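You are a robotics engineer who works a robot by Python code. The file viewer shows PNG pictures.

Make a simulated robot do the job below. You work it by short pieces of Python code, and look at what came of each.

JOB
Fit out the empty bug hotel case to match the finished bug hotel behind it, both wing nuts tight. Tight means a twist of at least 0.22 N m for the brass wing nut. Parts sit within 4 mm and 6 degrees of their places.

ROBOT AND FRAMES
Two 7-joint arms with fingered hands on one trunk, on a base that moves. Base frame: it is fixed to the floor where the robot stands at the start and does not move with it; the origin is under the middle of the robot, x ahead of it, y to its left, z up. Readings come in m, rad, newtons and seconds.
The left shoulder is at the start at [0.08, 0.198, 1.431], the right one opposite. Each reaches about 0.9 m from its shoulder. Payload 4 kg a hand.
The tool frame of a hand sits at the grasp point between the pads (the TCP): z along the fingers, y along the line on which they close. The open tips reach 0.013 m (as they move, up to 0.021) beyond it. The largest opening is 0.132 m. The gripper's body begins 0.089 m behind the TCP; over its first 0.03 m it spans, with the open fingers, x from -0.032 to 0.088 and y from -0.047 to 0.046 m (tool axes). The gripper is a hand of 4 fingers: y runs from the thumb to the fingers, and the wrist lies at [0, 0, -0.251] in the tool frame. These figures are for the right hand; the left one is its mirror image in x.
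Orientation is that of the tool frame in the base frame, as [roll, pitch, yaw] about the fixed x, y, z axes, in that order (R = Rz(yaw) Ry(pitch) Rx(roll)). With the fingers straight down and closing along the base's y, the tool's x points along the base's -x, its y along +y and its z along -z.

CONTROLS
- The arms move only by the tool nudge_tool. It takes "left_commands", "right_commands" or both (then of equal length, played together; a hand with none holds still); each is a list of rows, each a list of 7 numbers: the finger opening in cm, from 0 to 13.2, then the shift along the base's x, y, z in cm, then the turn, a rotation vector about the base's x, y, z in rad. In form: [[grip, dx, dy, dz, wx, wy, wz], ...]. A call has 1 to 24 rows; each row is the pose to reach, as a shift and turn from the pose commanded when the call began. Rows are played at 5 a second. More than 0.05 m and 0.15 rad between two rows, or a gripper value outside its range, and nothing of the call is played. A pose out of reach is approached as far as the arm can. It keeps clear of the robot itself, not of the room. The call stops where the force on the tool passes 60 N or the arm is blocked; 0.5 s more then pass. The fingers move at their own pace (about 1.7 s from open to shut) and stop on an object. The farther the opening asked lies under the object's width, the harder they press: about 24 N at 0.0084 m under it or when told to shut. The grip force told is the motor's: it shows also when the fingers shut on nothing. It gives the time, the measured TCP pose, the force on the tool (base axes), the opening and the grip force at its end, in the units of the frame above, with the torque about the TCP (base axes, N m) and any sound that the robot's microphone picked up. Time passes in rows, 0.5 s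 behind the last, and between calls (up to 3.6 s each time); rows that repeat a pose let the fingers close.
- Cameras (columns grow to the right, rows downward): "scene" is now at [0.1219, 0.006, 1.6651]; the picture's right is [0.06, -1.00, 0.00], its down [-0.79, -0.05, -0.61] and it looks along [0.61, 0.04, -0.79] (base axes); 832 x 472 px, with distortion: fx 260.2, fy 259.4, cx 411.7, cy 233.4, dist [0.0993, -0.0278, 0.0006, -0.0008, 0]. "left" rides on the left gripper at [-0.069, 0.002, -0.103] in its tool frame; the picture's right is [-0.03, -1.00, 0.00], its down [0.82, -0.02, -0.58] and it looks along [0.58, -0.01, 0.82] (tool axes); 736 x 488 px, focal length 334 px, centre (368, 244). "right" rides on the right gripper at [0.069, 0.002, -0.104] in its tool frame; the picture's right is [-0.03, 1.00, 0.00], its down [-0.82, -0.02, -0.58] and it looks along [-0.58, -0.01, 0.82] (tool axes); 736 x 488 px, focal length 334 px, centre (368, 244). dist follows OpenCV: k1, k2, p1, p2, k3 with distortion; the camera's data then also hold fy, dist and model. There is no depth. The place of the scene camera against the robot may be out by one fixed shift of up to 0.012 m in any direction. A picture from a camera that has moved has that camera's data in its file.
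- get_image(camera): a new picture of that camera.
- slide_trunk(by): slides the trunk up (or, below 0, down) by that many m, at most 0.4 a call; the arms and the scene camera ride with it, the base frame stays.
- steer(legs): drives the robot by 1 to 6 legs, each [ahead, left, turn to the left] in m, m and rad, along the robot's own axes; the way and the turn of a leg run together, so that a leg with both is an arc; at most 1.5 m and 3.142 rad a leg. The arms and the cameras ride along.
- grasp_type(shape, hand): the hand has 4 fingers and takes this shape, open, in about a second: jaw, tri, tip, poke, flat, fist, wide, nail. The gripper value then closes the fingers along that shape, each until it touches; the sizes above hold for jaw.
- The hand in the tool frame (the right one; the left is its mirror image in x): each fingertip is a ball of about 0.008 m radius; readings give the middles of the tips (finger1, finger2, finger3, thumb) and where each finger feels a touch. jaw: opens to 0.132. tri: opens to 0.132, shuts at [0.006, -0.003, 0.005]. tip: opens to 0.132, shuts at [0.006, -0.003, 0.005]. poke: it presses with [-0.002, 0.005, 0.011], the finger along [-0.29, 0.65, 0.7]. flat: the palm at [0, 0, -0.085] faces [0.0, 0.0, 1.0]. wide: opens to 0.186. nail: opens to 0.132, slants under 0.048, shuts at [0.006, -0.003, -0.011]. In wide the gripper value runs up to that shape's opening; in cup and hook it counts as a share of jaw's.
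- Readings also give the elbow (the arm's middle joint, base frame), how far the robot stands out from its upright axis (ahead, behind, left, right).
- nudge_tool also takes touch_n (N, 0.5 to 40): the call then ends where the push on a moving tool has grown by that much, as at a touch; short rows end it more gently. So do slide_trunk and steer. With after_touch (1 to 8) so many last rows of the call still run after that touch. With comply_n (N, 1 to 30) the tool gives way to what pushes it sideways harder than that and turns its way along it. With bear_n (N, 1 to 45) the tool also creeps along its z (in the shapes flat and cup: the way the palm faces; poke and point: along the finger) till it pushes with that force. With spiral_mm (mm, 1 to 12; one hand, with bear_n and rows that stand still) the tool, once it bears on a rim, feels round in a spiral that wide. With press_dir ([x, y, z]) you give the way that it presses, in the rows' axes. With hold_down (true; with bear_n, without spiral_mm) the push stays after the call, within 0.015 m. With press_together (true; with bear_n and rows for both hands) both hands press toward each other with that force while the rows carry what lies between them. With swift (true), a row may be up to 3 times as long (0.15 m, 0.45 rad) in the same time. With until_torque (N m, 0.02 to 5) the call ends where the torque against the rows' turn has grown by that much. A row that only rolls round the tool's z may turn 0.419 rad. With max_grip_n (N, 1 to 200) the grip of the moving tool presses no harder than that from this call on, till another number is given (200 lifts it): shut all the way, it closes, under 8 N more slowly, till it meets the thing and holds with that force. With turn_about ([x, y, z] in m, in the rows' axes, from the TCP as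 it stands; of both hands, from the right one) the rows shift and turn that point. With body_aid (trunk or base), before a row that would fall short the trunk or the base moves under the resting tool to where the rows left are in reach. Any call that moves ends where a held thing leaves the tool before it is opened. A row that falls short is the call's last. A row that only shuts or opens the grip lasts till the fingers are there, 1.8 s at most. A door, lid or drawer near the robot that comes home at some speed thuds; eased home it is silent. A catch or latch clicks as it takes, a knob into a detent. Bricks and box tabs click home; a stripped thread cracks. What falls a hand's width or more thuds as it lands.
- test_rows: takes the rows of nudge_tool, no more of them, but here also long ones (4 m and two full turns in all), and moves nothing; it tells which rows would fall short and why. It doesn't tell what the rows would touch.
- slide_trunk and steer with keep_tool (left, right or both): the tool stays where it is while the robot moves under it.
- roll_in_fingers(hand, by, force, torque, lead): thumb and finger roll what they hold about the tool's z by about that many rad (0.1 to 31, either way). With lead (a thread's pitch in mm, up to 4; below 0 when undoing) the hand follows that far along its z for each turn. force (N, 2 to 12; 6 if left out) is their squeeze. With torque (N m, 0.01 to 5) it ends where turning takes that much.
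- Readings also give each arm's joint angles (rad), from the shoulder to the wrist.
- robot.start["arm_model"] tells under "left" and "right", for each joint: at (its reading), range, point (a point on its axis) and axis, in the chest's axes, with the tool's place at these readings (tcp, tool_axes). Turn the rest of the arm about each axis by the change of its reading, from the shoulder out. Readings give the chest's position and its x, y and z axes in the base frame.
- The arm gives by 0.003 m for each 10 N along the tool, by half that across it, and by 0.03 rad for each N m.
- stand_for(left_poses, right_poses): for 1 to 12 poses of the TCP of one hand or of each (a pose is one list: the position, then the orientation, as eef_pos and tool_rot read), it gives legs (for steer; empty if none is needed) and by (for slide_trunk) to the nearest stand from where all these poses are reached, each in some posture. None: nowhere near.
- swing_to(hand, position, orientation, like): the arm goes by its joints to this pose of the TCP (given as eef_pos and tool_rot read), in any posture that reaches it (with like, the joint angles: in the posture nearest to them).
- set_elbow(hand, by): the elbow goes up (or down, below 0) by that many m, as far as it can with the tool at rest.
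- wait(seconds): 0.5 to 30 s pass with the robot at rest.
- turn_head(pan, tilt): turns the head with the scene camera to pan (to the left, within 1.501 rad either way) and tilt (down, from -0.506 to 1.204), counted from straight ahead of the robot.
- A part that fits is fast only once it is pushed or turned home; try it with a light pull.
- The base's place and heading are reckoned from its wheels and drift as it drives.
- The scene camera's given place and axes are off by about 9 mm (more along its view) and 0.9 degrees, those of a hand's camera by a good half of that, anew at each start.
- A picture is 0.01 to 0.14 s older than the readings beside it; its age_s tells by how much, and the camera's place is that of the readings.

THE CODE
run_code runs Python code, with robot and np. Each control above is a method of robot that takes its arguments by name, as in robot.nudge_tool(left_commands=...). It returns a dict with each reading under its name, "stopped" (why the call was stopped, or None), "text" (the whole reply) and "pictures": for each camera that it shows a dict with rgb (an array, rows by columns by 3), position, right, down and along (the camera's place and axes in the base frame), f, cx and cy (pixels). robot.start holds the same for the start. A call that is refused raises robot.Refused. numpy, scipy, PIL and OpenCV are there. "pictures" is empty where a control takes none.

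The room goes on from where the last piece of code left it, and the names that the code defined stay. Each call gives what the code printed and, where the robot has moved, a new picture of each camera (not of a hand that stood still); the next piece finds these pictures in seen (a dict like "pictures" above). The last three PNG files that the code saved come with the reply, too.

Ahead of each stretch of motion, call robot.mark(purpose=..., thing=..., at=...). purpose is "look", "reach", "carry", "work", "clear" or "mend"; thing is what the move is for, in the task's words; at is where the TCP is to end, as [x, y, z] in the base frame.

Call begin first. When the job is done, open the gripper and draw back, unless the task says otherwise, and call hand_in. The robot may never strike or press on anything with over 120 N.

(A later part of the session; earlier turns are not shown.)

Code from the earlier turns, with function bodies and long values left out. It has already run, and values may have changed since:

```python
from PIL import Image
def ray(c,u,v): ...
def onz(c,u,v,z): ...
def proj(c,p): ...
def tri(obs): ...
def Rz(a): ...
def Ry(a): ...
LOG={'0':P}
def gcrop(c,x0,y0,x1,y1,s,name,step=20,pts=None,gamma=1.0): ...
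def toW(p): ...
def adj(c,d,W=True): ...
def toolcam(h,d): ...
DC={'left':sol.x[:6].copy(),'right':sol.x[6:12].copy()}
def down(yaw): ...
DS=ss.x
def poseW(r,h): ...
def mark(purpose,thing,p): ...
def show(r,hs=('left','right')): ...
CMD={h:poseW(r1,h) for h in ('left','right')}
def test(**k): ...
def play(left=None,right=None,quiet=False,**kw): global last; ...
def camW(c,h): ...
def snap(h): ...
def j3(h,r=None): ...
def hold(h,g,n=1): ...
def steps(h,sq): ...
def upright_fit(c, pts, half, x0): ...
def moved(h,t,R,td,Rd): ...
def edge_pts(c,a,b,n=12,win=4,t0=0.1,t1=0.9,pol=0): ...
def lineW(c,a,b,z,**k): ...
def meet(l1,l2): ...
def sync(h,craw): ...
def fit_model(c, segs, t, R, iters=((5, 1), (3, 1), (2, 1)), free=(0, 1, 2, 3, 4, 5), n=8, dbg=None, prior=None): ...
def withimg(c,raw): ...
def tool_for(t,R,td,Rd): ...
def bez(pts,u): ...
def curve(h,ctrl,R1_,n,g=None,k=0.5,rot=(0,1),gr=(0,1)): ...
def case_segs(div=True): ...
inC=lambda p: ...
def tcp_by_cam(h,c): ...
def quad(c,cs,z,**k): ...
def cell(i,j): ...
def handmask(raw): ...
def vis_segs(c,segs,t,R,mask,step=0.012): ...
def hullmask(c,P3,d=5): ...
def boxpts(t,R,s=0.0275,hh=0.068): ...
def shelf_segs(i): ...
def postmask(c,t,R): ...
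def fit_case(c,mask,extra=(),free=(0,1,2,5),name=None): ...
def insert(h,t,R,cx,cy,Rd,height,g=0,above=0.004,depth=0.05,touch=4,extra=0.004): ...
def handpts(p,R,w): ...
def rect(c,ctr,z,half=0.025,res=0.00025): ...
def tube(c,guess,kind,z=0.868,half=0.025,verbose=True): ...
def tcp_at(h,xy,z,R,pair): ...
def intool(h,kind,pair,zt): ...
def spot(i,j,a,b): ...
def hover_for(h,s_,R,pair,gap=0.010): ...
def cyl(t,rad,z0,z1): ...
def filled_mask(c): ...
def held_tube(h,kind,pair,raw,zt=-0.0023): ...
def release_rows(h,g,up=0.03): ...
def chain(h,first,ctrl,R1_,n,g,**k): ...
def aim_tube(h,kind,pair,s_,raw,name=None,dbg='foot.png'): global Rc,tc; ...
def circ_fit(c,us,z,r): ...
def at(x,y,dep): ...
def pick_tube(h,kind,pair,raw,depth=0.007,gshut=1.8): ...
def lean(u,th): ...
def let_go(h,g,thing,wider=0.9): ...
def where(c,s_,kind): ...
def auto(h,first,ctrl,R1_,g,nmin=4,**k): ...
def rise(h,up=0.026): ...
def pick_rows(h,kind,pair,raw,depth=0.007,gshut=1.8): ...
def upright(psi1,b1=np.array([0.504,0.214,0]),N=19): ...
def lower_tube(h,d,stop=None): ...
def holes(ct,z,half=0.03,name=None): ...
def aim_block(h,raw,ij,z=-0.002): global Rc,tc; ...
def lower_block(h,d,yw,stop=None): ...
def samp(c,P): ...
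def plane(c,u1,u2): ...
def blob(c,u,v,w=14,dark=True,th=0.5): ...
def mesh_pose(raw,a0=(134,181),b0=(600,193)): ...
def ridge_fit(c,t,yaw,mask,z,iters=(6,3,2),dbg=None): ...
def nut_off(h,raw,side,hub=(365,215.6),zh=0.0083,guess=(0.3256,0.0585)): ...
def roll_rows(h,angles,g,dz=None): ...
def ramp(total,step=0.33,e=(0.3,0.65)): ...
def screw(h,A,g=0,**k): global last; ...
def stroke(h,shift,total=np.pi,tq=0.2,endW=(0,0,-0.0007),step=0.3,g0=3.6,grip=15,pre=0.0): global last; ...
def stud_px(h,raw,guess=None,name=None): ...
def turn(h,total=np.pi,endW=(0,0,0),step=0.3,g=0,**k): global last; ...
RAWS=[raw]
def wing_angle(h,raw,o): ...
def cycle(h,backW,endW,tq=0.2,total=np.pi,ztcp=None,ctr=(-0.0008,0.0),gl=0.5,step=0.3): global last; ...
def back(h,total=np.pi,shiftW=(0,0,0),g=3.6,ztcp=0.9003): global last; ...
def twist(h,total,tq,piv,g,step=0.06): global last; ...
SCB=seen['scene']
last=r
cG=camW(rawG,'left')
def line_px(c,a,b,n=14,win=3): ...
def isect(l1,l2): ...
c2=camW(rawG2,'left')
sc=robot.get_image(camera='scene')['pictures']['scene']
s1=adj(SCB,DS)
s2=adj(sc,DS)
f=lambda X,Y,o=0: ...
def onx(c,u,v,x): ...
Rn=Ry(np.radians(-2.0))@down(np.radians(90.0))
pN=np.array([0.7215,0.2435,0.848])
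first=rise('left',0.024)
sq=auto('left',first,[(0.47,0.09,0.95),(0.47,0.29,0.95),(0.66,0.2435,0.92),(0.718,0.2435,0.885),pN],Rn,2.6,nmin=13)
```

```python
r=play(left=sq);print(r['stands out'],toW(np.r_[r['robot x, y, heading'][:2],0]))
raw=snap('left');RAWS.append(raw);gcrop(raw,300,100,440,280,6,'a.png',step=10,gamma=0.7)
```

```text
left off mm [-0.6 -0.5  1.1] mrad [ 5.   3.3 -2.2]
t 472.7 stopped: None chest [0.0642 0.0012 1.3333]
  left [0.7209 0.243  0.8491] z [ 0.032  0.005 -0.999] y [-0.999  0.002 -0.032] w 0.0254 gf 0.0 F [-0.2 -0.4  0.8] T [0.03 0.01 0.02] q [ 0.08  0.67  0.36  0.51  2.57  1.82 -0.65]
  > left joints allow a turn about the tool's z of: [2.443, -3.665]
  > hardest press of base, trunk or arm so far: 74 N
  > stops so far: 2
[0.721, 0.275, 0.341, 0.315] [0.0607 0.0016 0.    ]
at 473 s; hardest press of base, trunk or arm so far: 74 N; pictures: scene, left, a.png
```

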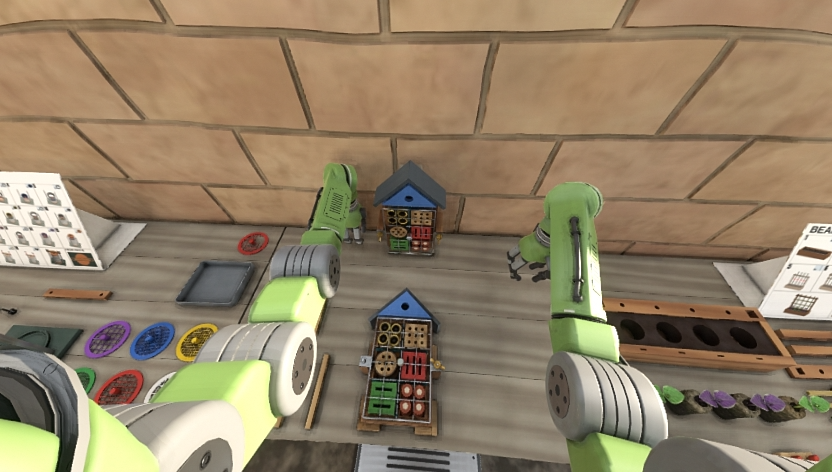

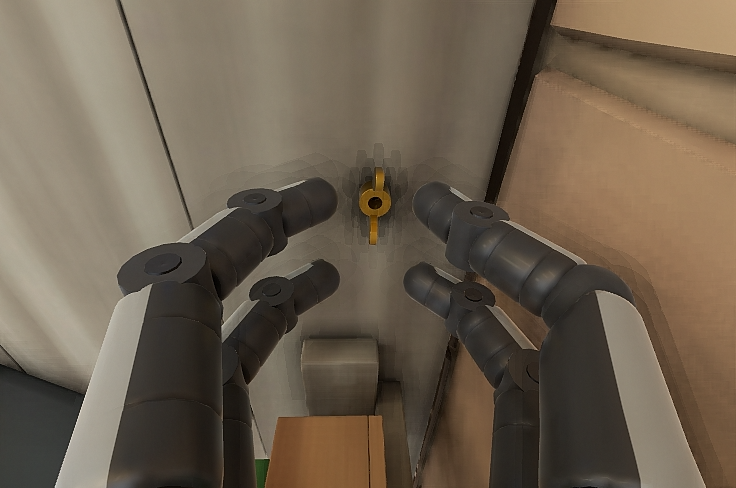

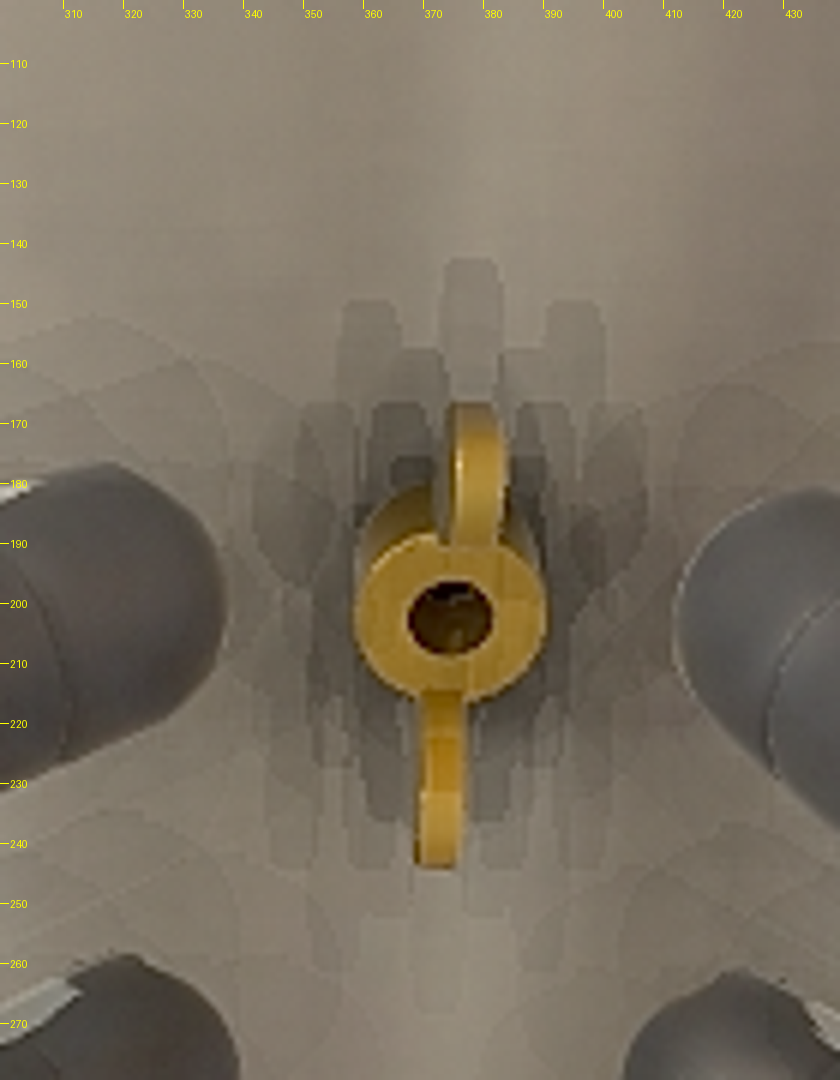

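```python
c=camW(raw,'left');pt,Rt=tcp_by_cam('left',c);hubp=onz(c,374.4,202.3,0.809);w1=onz(c,379,176,0.8195);w2=onz(c,372.3,240,0.8195);print(pt,Rt[:,0],Rt[:,2]);print(hubp,w1,w2,np.degrees(np.arctan2(*(w1-w2)[1::-1])))
print('hub dia',np.linalg.norm(onz(c,358.4,202,0.809)-onz(c,390.7,202,0.809)))
print('tri',tri([(c,374.4,202.3),(cG,461,224.7)]))
ct=withimg(toolcam('left',DC['left']),raw)
for t in last['left_fingertips']: print(t,proj(ct,t).round(1))
print('wall foot',onz(c,549,27,0.8),'table edge',onz(c,535,2,0.8),onz(c,487,195,0.8))
```

```text
[0.7209 0.244  0.85  ] [-0.0025 -1.     -0.0038] [ 0.0308  0.0037 -0.9995]
[0.7235 0.2429 0.809 ] [0.7242 0.2608 0.8195] [0.7226 0.2286 0.8195] 87.03440057916451
hub dia 0.01522714837179987
tri (array([0.7232, 0.2448, 0.8126]), [0.0, 0.0])
[-0.0181, 0.0212, 0.0049] [[313.6 200.8]]
[0.0179, 0.0197, 0.005] [[322.9 278.8]]
[0.0176, -0.0206, 0.0047] [[421. 281.]]
[-0.0184, -0.0215, 0.0057] [[435.6 202.2]]
wall foot [0.7875 0.3135 0.8   ] table edge [0.7796 0.321  0.8   ] [0.7803 0.2429 0.8   ]
at 473 s; hardest press of base, trunk or arm so far: 74 N; pictures: none, as the robot has not moved
```

```python
p0,R0=CMD['left'];Rn2=Ry(np.radians(-1.8))@down(np.radians(87.3));pe=np.r_[p0[:2]+[0.0023,-0.0002],0.8175]
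mark('reach','left wing nut',pe)
sq=[(np.r_[pe[:2],z],Rn2,2.6) for z in (0.842,0.833,0.825,0.820,0.8175)]
r=play(left=sq,touch_n=3);print(r['stands out'])
raw=snap('left');RAWS.append(raw);gcrop(raw,300,150,440,320,6,'a.png',step=10,gamma=0.7)
ct=withimg(toolcam('left',DC['left']),raw)
```

```text
left off mm [0.4 1.7 1.7] mrad [4.6 1.6 5.9]
t 474.4 stopped: None chest [0.0642 0.0012 1.3333]
  left [0.7242 0.245  0.8192] z [ 0.03   0.005 -1.   ] y [-0.999  0.041 -0.03 ] w 0.0254 gf 0.1 F [-0.4 -0.3 -0.3] T [-0.04 -0.01  0.02] q [ 0.08  0.77  0.22  0.45  2.63  1.68 -0.63]
  > left joints allow a turn about the tool's z of: [2.443, -3.665]
  > hardest press of base, trunk or arm so far: 74 N
  > stops so far: 2
[0.724, 0.275, 0.341, 0.315]
at 474 s; hardest press of base, trunk or arm so far: 74 N; pictures: scene, left, a.png
```

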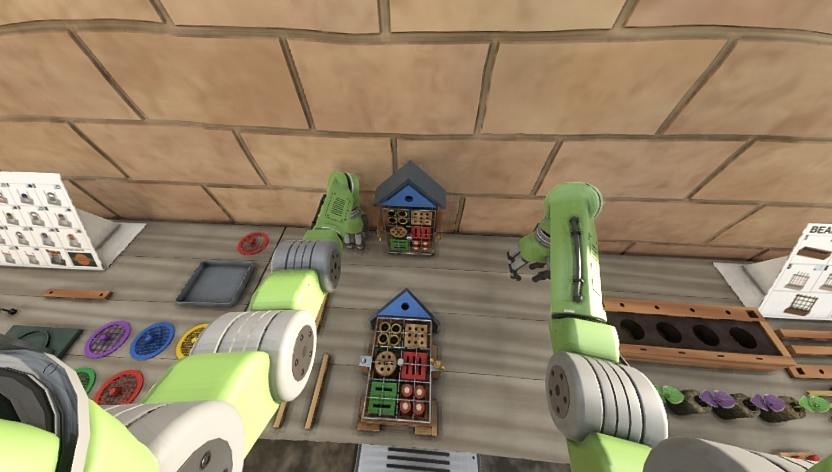

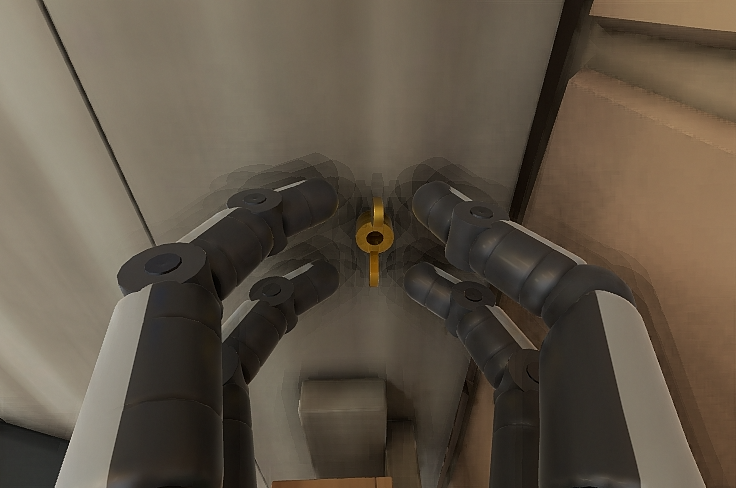

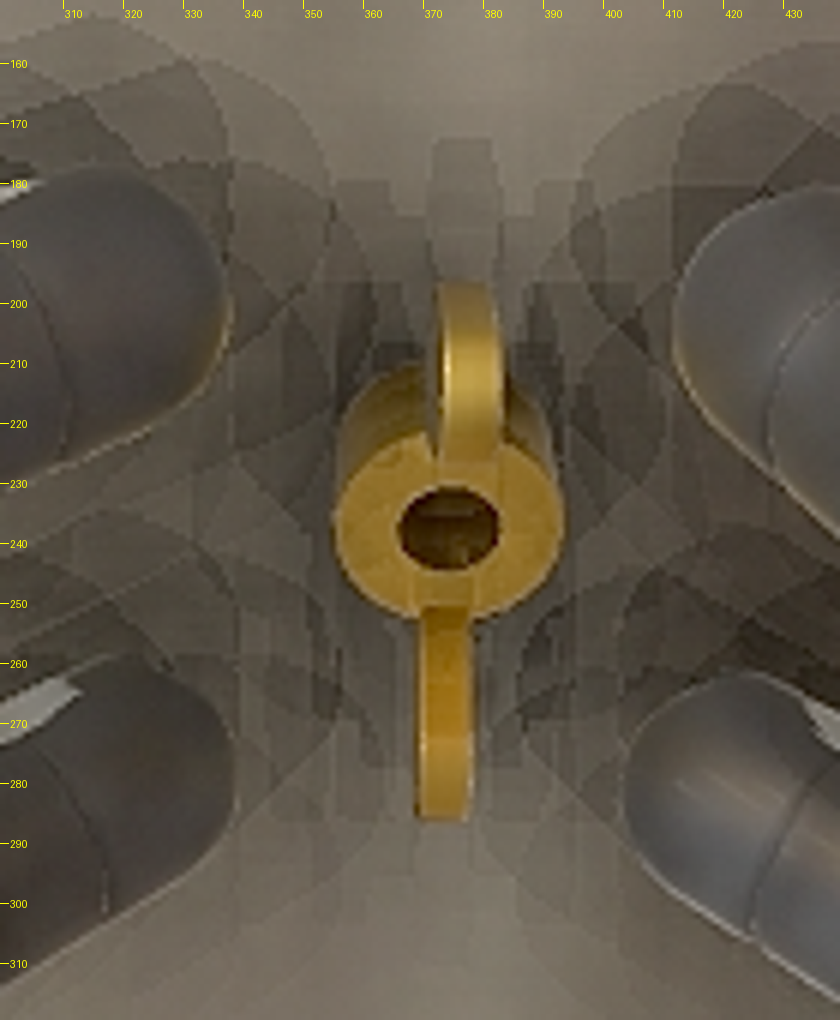

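```python
c3=camW(raw,'left');p3,R3=tcp_by_cam('left',c3);hb,e=tri([(c,374.4,202.3),(c3,374.2,237.3)]);print(hb,e,p3,'in tool',R3.T@(hb-p3))
for z in (0.809,0.811): print(z,R3.T@(onz(c3,374.2,237.3,z)-p3),np.linalg.norm(onz(c3,355,237,z)-onz(c3,393.5,237,z)))
```

```text
[0.7244 0.2404 0.8046] [0.7, 0.7] [0.7239 0.2429 0.8186] in tool [ 0.0026 -0.0002  0.0139]
0.809 [-0.0002 -0.0007  0.0096] 0.015079078694604689
0.811 [-0.0016 -0.0006  0.0076] 0.014800791704900442
at 474 s; hardest press of base, trunk or arm so far: 74 N; pictures: none, as the robot has not moved
```

```python
r=play(left=hold('left',0.0,2),max_grip_n=12);print(r.get('left_touch'),r['left_fingertips'])
raw=snap('left');RAWS.append(raw);gcrop(raw,300,150,440,320,6,'a.png',step=10,gamma=0.7)
```

```text
left off mm [0.5 1.8 1.5] mrad [4.6 1.6 5.9]
t 476.1 stopped: None chest [0.0644 0.0013 1.3333]
  left [0.7243 0.2451 0.819 ] z [ 0.03   0.005 -1.   ] y [-0.999  0.041 -0.03 ] w 0.0 gf 8.0 F [ 0.9  0.2 -0.7] T [ 0.   -0.03  0.01] q [ 0.08  0.77  0.22  0.45  2.63  1.68 -0.63]
  > left_mean force: [0.08, -0.32, 0.05]
  > left_touch: [[-0.0193, 0.0037, 0.0048], [0.0168, 0.0021, 0.0053], [0.0169, -0.0018, 0.0045], [-0.0185, 0.0005, 0.0045]]
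  > right_mean force: [0.03, 0.27, 0.22]
  > left joints allow a turn about the tool's z of: [2.443, -3.665]
  > hardest press of base, trunk or arm so far: 74 N
  > stops so far: 2
[[-0.0193, 0.0037, 0.0048], [0.0168, 0.0021, 0.0053], [0.0169, -0.0018, 0.0045], [-0.0185, 0.0005, 0.0045]] [[-0.018, 0.0086, 0.0038], [0.0178, 0.007, 0.0053], [0.0175, -0.0068, 0.0041], [-0.0178, -0.0047, 0.0054]]
at 476 s; hardest press of base, trunk or arm so far: 74 N; pictures: scene, left, a.png
```

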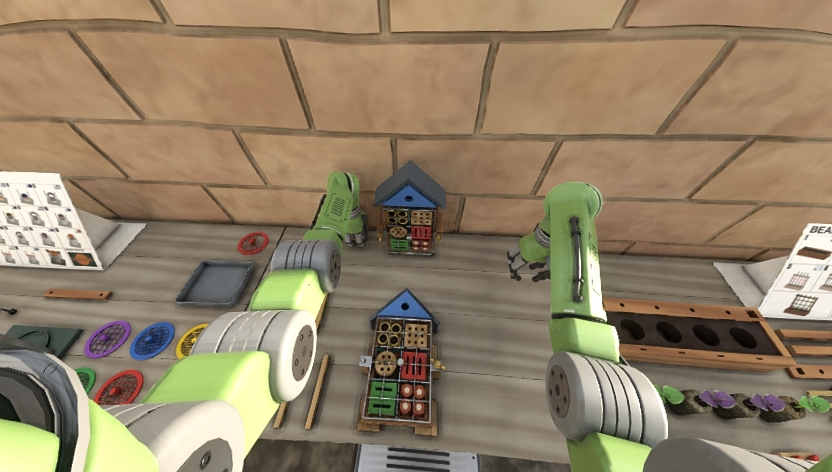

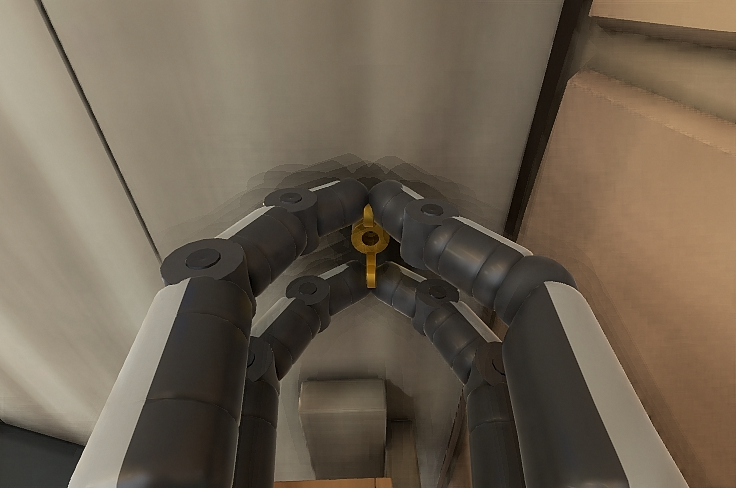

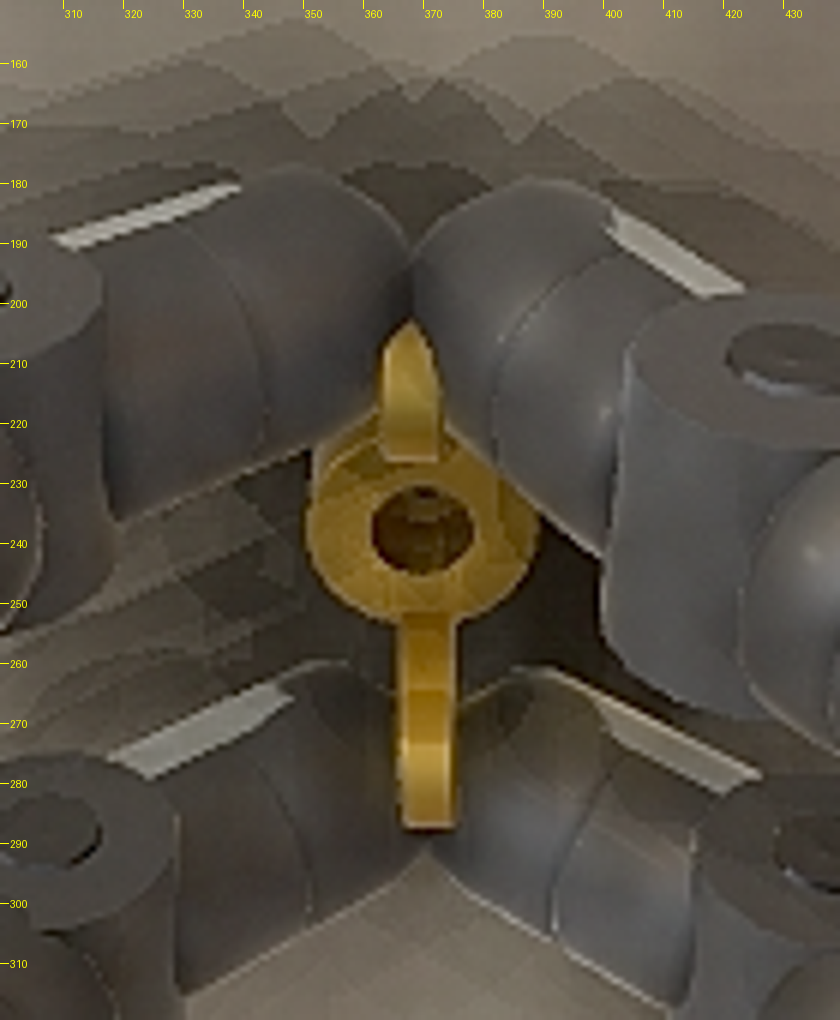

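```python
mark('carry','left wing nut',(0.325,0.1424,0.915))
p0,R0=CMD['left'];first=[(p0+[0,0,0.006],R0,0.0),(p0+[-0.002,0,0.016],R0,0.0),(p0+[-0.008,0,0.028],R0,0.0)]
pe=np.array([0.565,0.232,0.935])
sq=auto('left',first,[(0.69,0.245,0.89),(0.62,0.245,0.935),pe],down(np.radians(178)),0.0,nmin=10,rot=(0.05,1),k=0.25)
print(len(sq),steps('left',sq));test(left=sq)
r=play(left=sq);print(r.get('left_touch'),j3('left'))
raw=snap('left');RAWS.append(raw);gcrop(raw,300,150,440,320,6,'a.png',step=10,gamma=0.7)
```

```text
18 (np.float64(1.61), np.float64(0.139))
every row is in reach
left fingertips at the last pose, as now bent (base frame): [[0.853, 0.436, 0.931], [0.887, 0.447, 0.931], [0.884, 0.461, 0.932], [0.85, 0.45, 0.931]]
--
  left off mm [-1.3  1.2  2.9] mrad [ 2.5 -2.1 -1.1]
t 480.2 stopped: None chest [0.0618 0.0021 1.3334]
  left [0.5637 0.2332 0.9379] z [ 0.002  0.003 -1.   ] y [-0.036 -0.999 -0.003] w 0.0 gf 8.6 F [-0.8  0.   1. ] T [-0.01  0.01  0.01] q [ 0.09 -0.13  1.02  1.13  1.98  2.71  0.3 ]
  > left_touch: [[-0.0183, 0.004, 0.005], [0.0158, 0.0009, 0.005], [0.0147, -0.002, 0.004], [-0.0181, 0.0015, 0.0067]]
  > left joints allow a turn about the tool's z of: [3.665, -2.793]
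  > hardest press of base, trunk or arm so far: 74 N
  > stops so far: 2
[[-0.0183, 0.004, 0.005], [0.0158, 0.0009, 0.005], [0.0147, -0.002, 0.004], [-0.0181, 0.0015, 0.0067]] [ 0.0574  0.1954 -0.1663]
at 480 s; hardest press of base, trunk or arm so far: 74 N; pictures: scene, left, a.png
```

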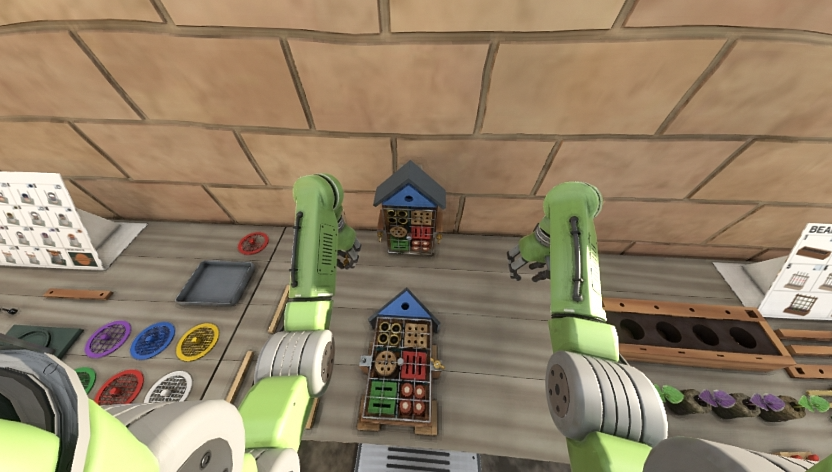

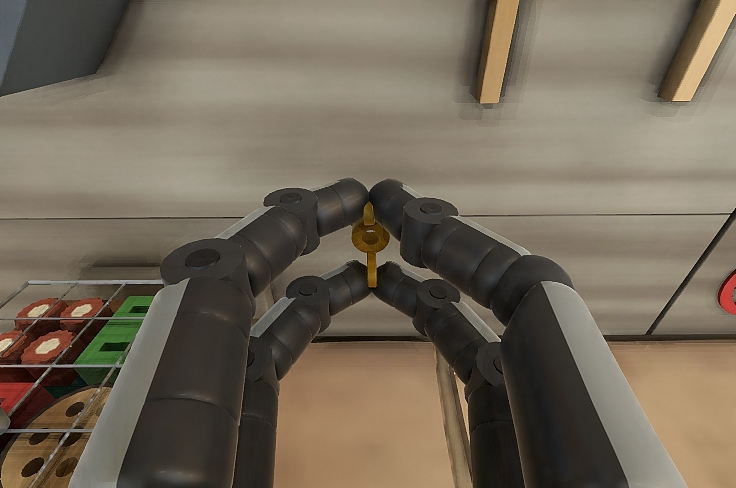

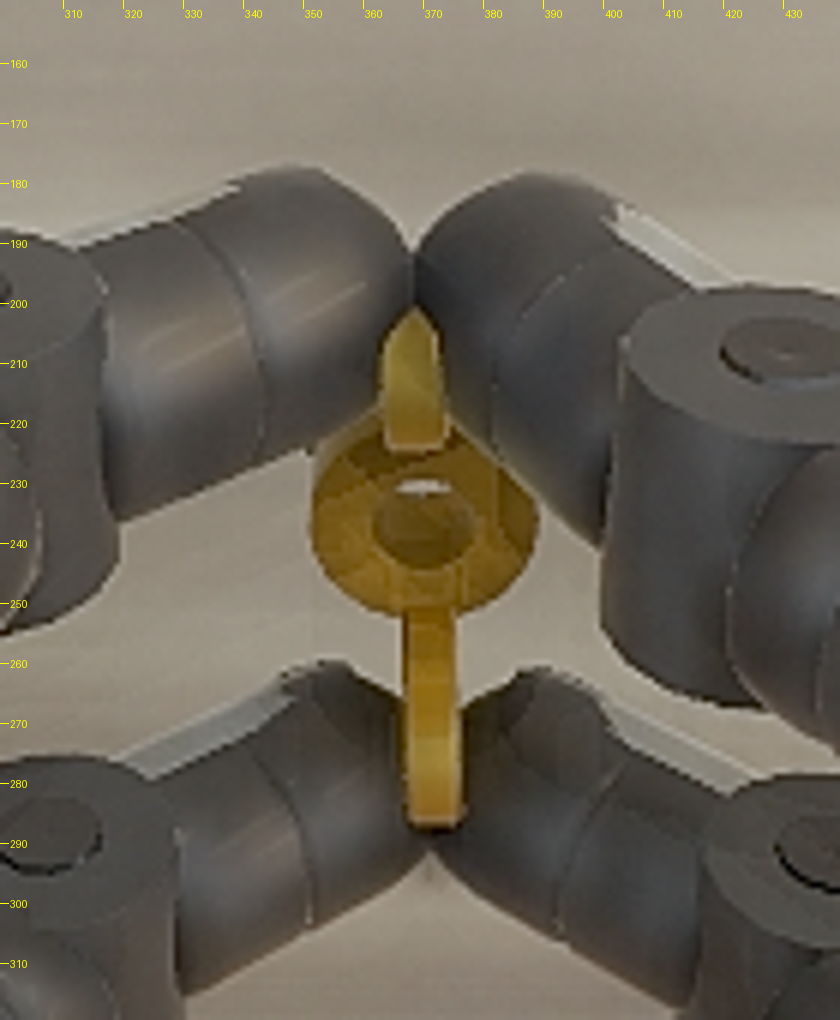

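```python
mark('carry','left wing nut',(0.325,0.1424,0.915))
r=robot.steer(legs=[[-0.235,0,0]]);last=r
for h in ('left','right'): CMD[h]=poseW(r,h)
show(r);print(r['robot x, y, heading'],r.get('left_touch'))
raw=snap('left');RAWS.append(raw);gcrop(raw,0,0,400,300,3,'a.png',step=20,gamma=0.8)
```

```text
t 482.6 stopped: None chest [-0.1783  0.0027  1.3331]
  left [0.3246 0.2353 0.9369] z [ 0.002  0.003 -1.   ] y [-0.036 -0.999 -0.003] w 0.0 gf 8.6 F [-0.4 -0.3  0.4] T [-0.01 -0.02  0.02] q [ 0.09 -0.12  1.01  1.13  1.98  2.71  0.3 ]
  right [ 0.3082 -0.2516  0.9522] z [ 0.008 -0.002 -1.   ] y [ 0.007  1.    -0.002] w 0.0254 gf 0.0 F [-0.2 -0.4 -0.1] T [ 0.    0.01 -0.01] q [ 0.13 -0.39  1.62  0.62  0.86 -2.33 -0.85]
  > left_touch: [[-0.0191, 0.0044, 0.0056], [0.0173, 0.001, 0.0048], [0.016, -0.0016, 0.0049], [-0.0166, 0.0009, 0.0066]]
  > hardest press of base, trunk or arm so far: 74 N
  > stops so far: 2
[0.2225, 0.0165, 0.279] [[-0.0191, 0.0044, 0.0056], [0.0173, 0.001, 0.0048], [0.016, -0.0016, 0.0049], [-0.0166, 0.0009, 0.0066]]
at 483 s; hardest press of base, trunk or arm so far: 74 N; pictures: scene, right, left, a.png
```

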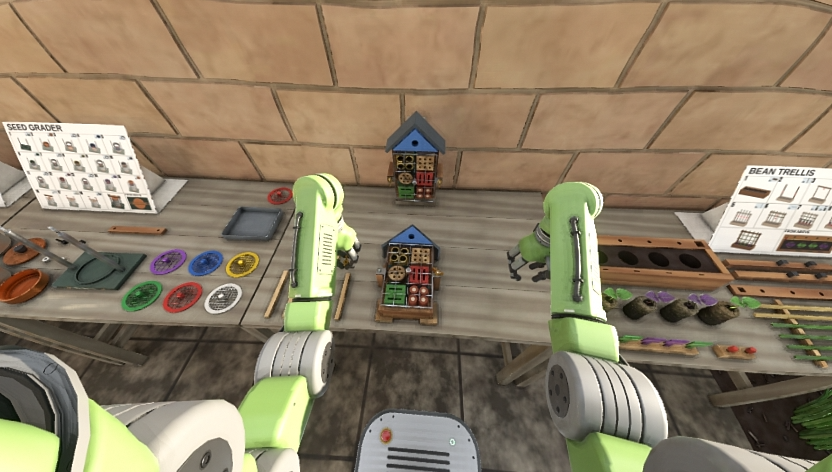

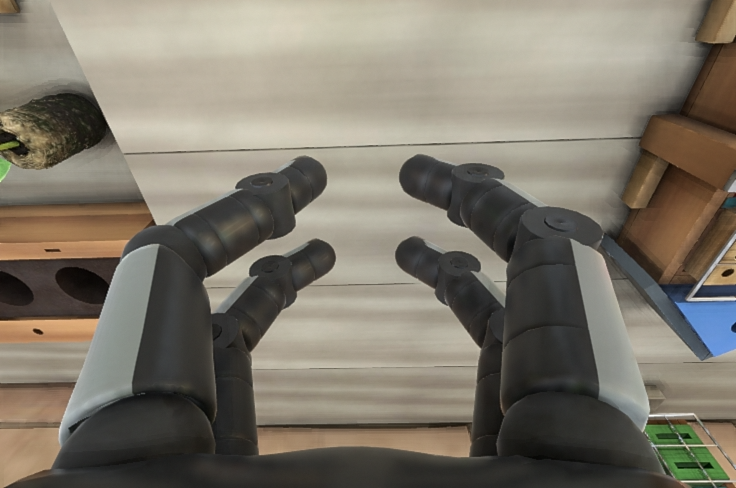

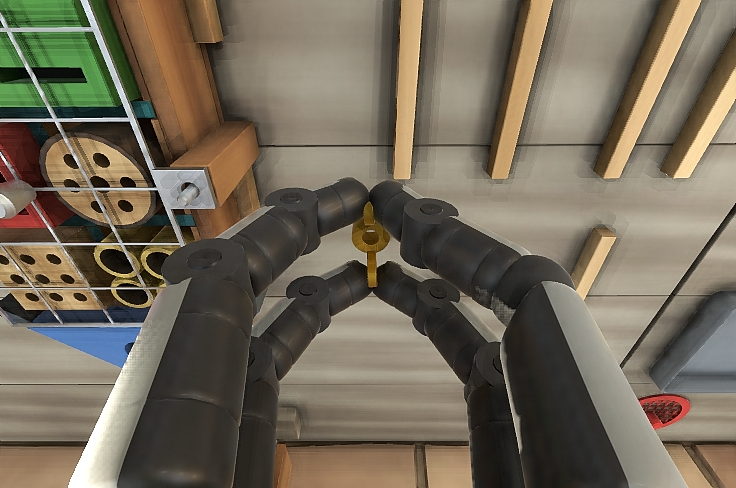

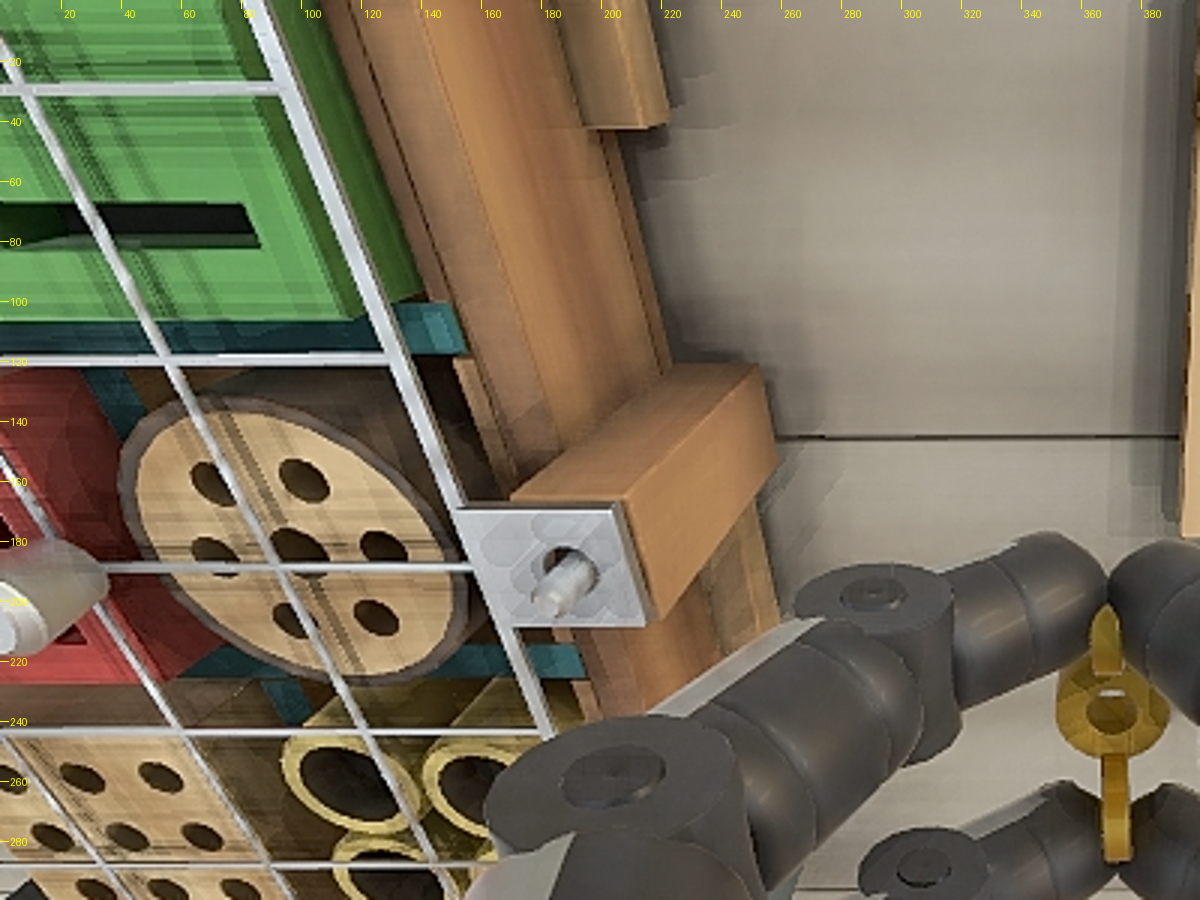

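```python
c=camW(raw,'left');pt,Rt=tcp_by_cam('left',c);print(pt,Rt[:,2])
x=ridge_fit(c,[0.3213,0.0558],0,handmask(c),0.878,iters=(8,4,2))
m=np.r_[x[:2],x[3]];cz=c['position'];m=m+(cz-m)*0.0025/(cz[2]-m[2]);print('mesh',m,'stud by wires',m+Rz(x[2])@[-0.0004,0.086,0.0125])
print('tip',onz(c,181.5,200,0.893),'hole',onz(c,189.5,190,0.8815))
cT1=c
gcrop(raw,140,150,230,225,10,'a.png',step=10,gamma=1.0)
s0=robot.start['pictures']['scene'];gcrop(s0,250,120,620,360,4,'b.png',step=50)
```

```text
[0.3254 0.2343 0.9376] [ 0.0024  0.0018 -1.    ]
  wires: 88/91 inliers rms 0.39 [0.3277 0.0538] yaw -0.33 z 0.8781
mesh [0.3265 0.0566 0.8806] stud by wires [0.3266 0.1426 0.8931]
tip [0.3269 0.1429 0.893 ] hole [0.3272 0.1417 0.8815]
at 483 s; hardest press of base, trunk or arm so far: 74 N; pictures: a.png, b.png
```

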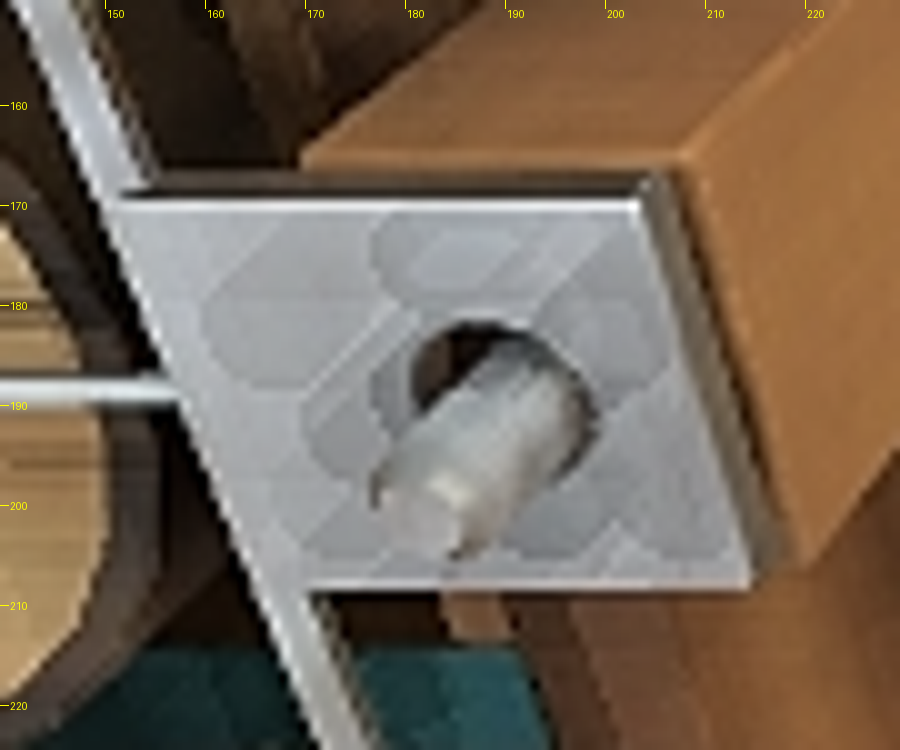

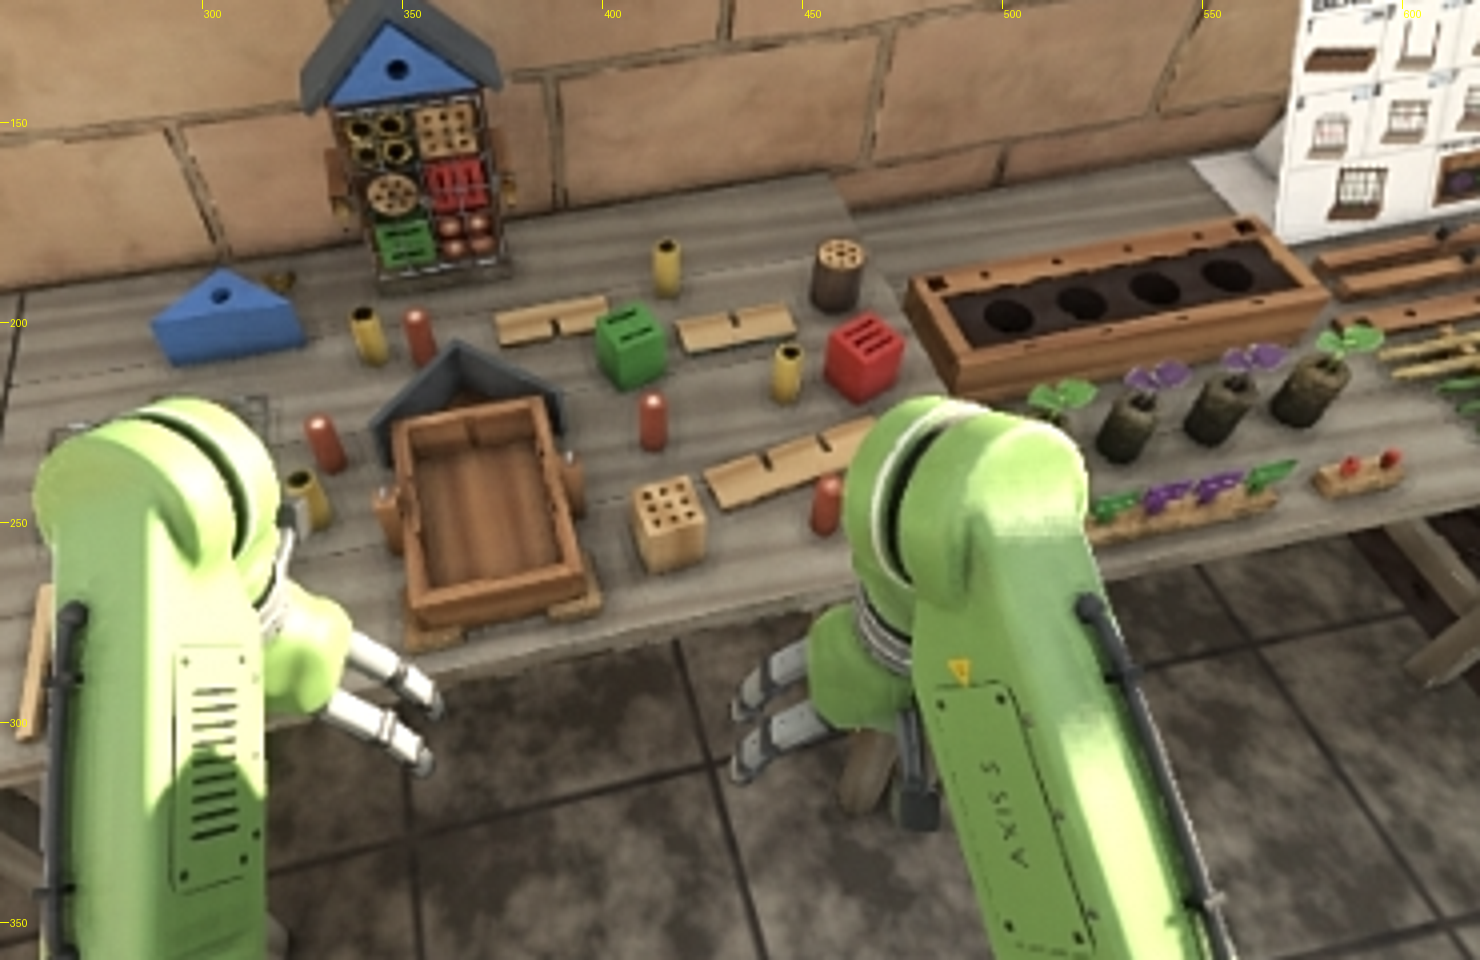

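```python
ks=['1','2','4','8','16','B'];o=Image.new('RGB',(1664,1416))
for i,k in enumerate(ks):
    if 'scene' in LOG[k]: o.paste(Image.fromarray(LOG[k]['scene']['rgb']),((i%2)*832,(i//2)*472))
o.save('a.png')
gcrop(LOG['mesh_view']['left'],0,0,736,488,2,'b.png',step=50) if 'left' in LOG['mesh_view'] else None
```

```text
at 483 s; hardest press of base, trunk or arm so far: 74 N; pictures: a.png, b.png
```

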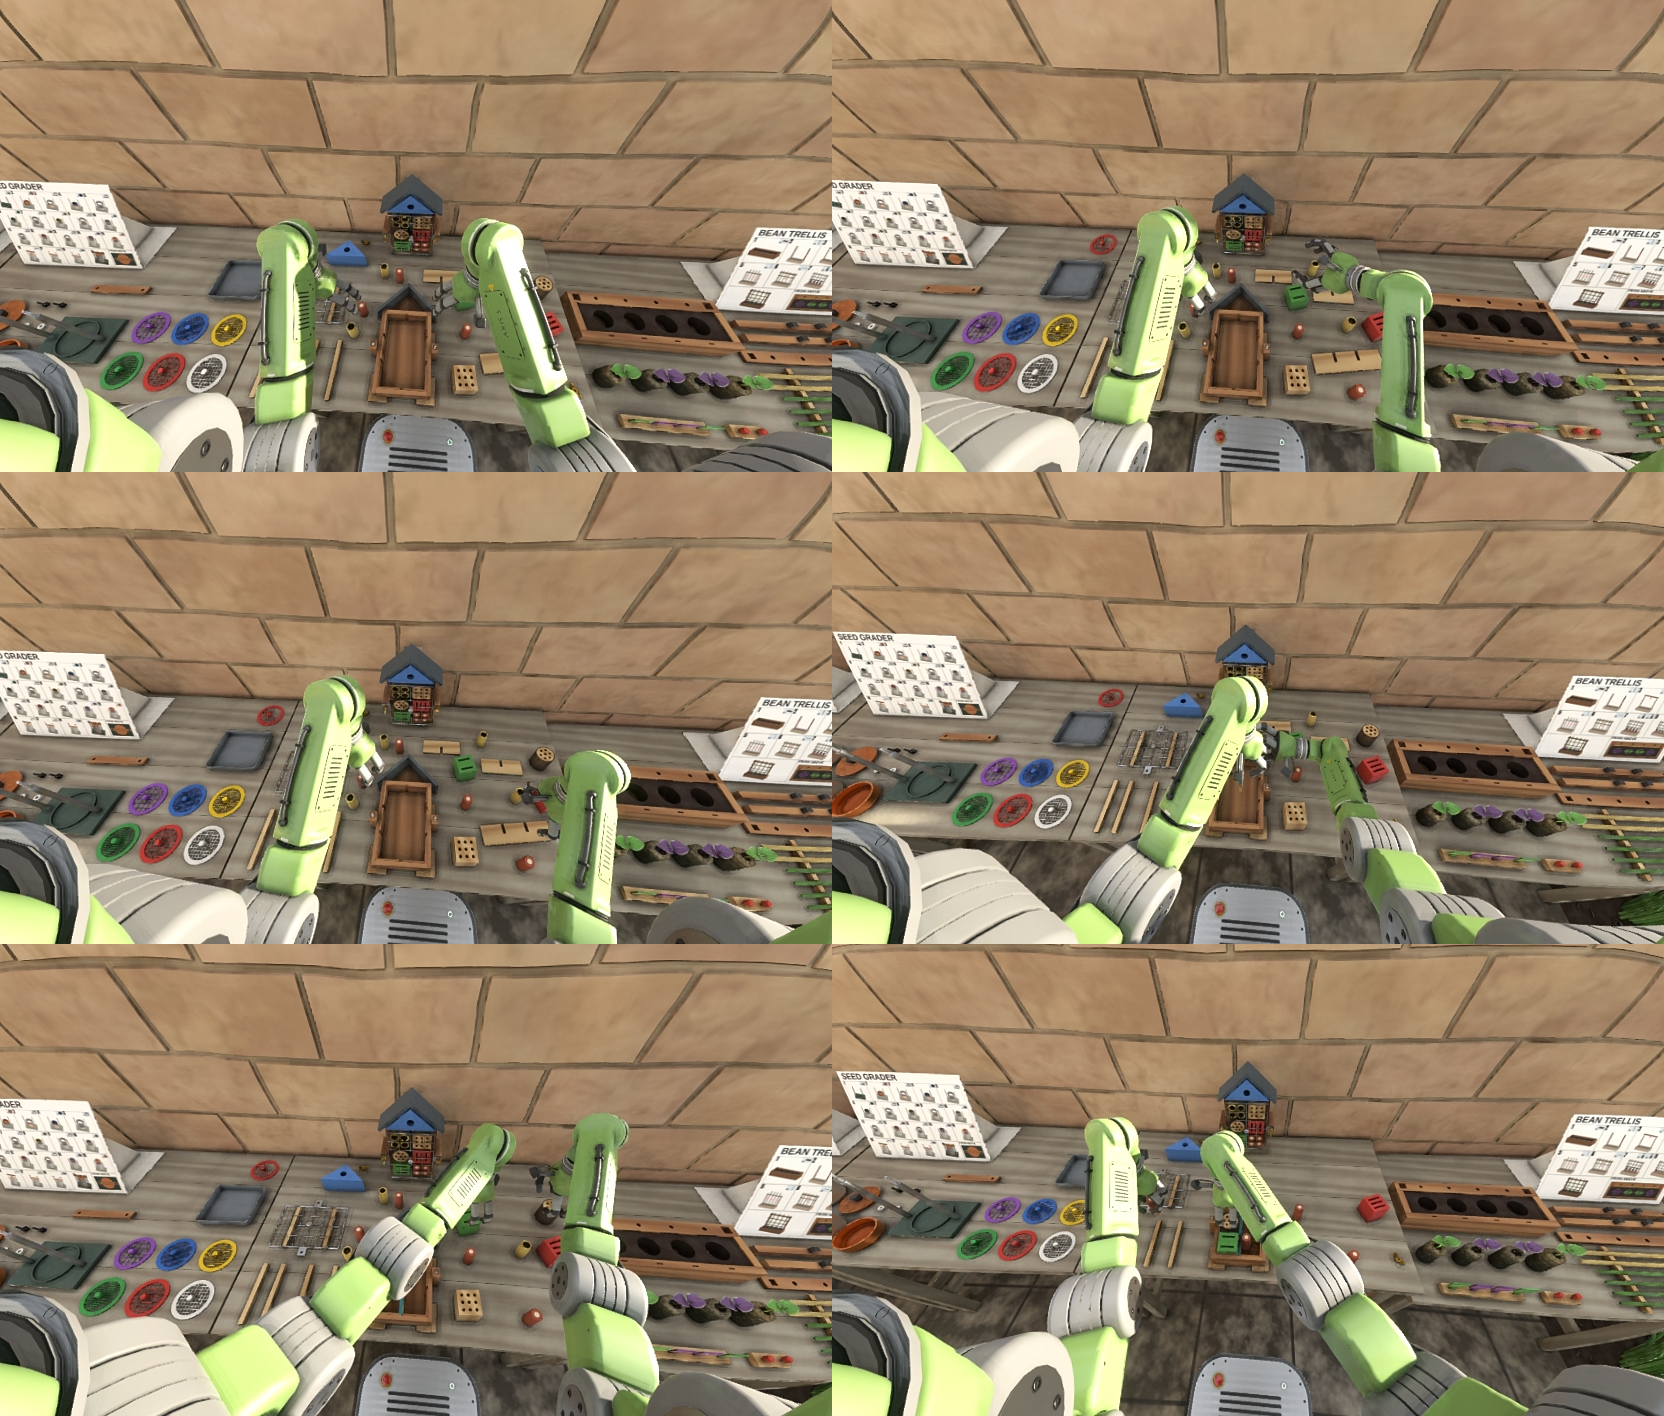

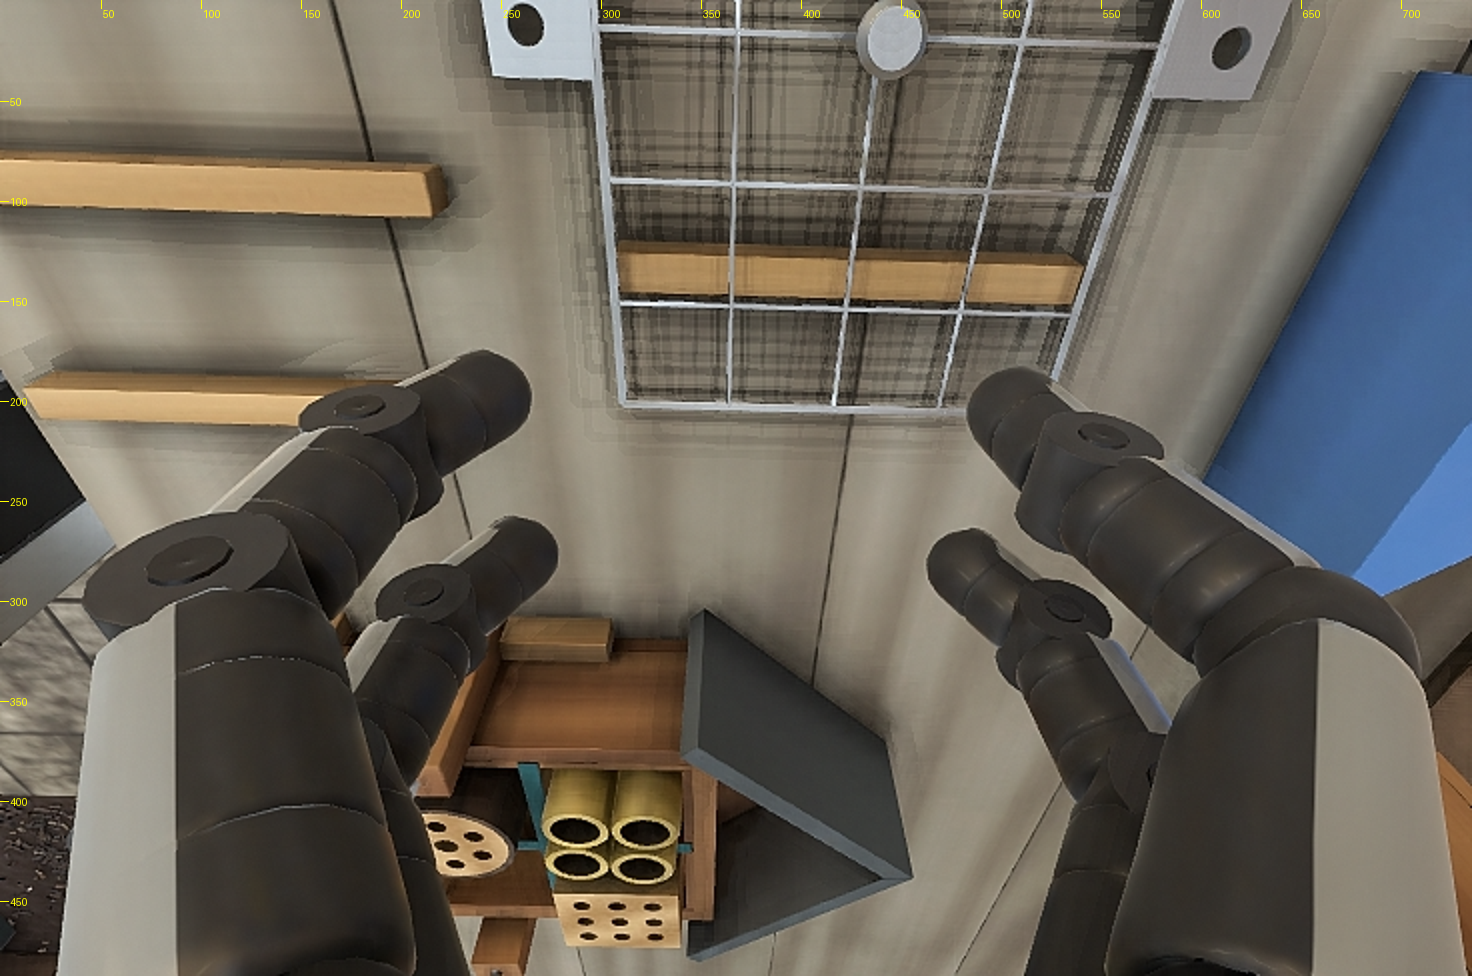

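```python
stud=onz(cT1,181.3,201.2,0.893);print(stud)
mark('carry','left wing nut',(0.327,0.143,0.911))
pe=np.array([0.3268,0.1432,0.919])
sq=auto('left',[],[(0.326,0.16,0.937),pe],down(np.radians(297)),0.0,nmin=12,k=0.2)
print(len(sq),steps('left',sq));test(left=sq)
r=play(left=sq);print(r.get('left_touch'),j3('left'))
raw=snap('left');RAWS.append(raw);gcrop(raw,300,150,440,320,6,'a.png',step=10,gamma=0.7)
```

```text
[0.3275 0.1426 0.893 ]
18 (np.float64(0.7), np.float64(0.138))
every row is in reach
left fingertips at the last pose, as now bent (base frame): [[0.687, 0.29, 0.912], [0.66, 0.314, 0.913], [0.65, 0.304, 0.913], [0.676, 0.28, 0.912]]
--
  left off mm [ 0.9 -1.7 -0.8] mrad [ 4.6  4.1 -1. ]
t 486.7 stopped: None chest [-0.1756  0.0025  1.3378]
  left [0.3277 0.1415 0.9182] z [-0.004  0.005 -1.   ] y [ 0.891  0.453 -0.002] w 0.0 gf 8.8 F [0.5 0.2 0.6] T [-0.01  0.01  0.02] q [-0.13  0.07  0.58  1.41  1.82  2.88  2.43]
  > left_touch: [[-0.0189, 0.0041, 0.0047], [0.0166, 0.0021, 0.0053], [0.0161, -0.002, 0.0049], [-0.0181, 0.0001, 0.0064]]
  > left joints allow a turn about the tool's z of: [5.934, -0.524]
  > hardest press of base, trunk or arm so far: 74 N
  > stops so far: 2
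[[-0.0189, 0.0041, 0.0047], [0.0166, 0.0021, 0.0053], [0.0161, -0.002, 0.0049], [-0.0181, 0.0001, 0.0064]] [ 0.0903  0.1957 -0.1672]
at 487 s; hardest press of base, trunk or arm so far: 74 N; pictures: scene, left, a.png
```

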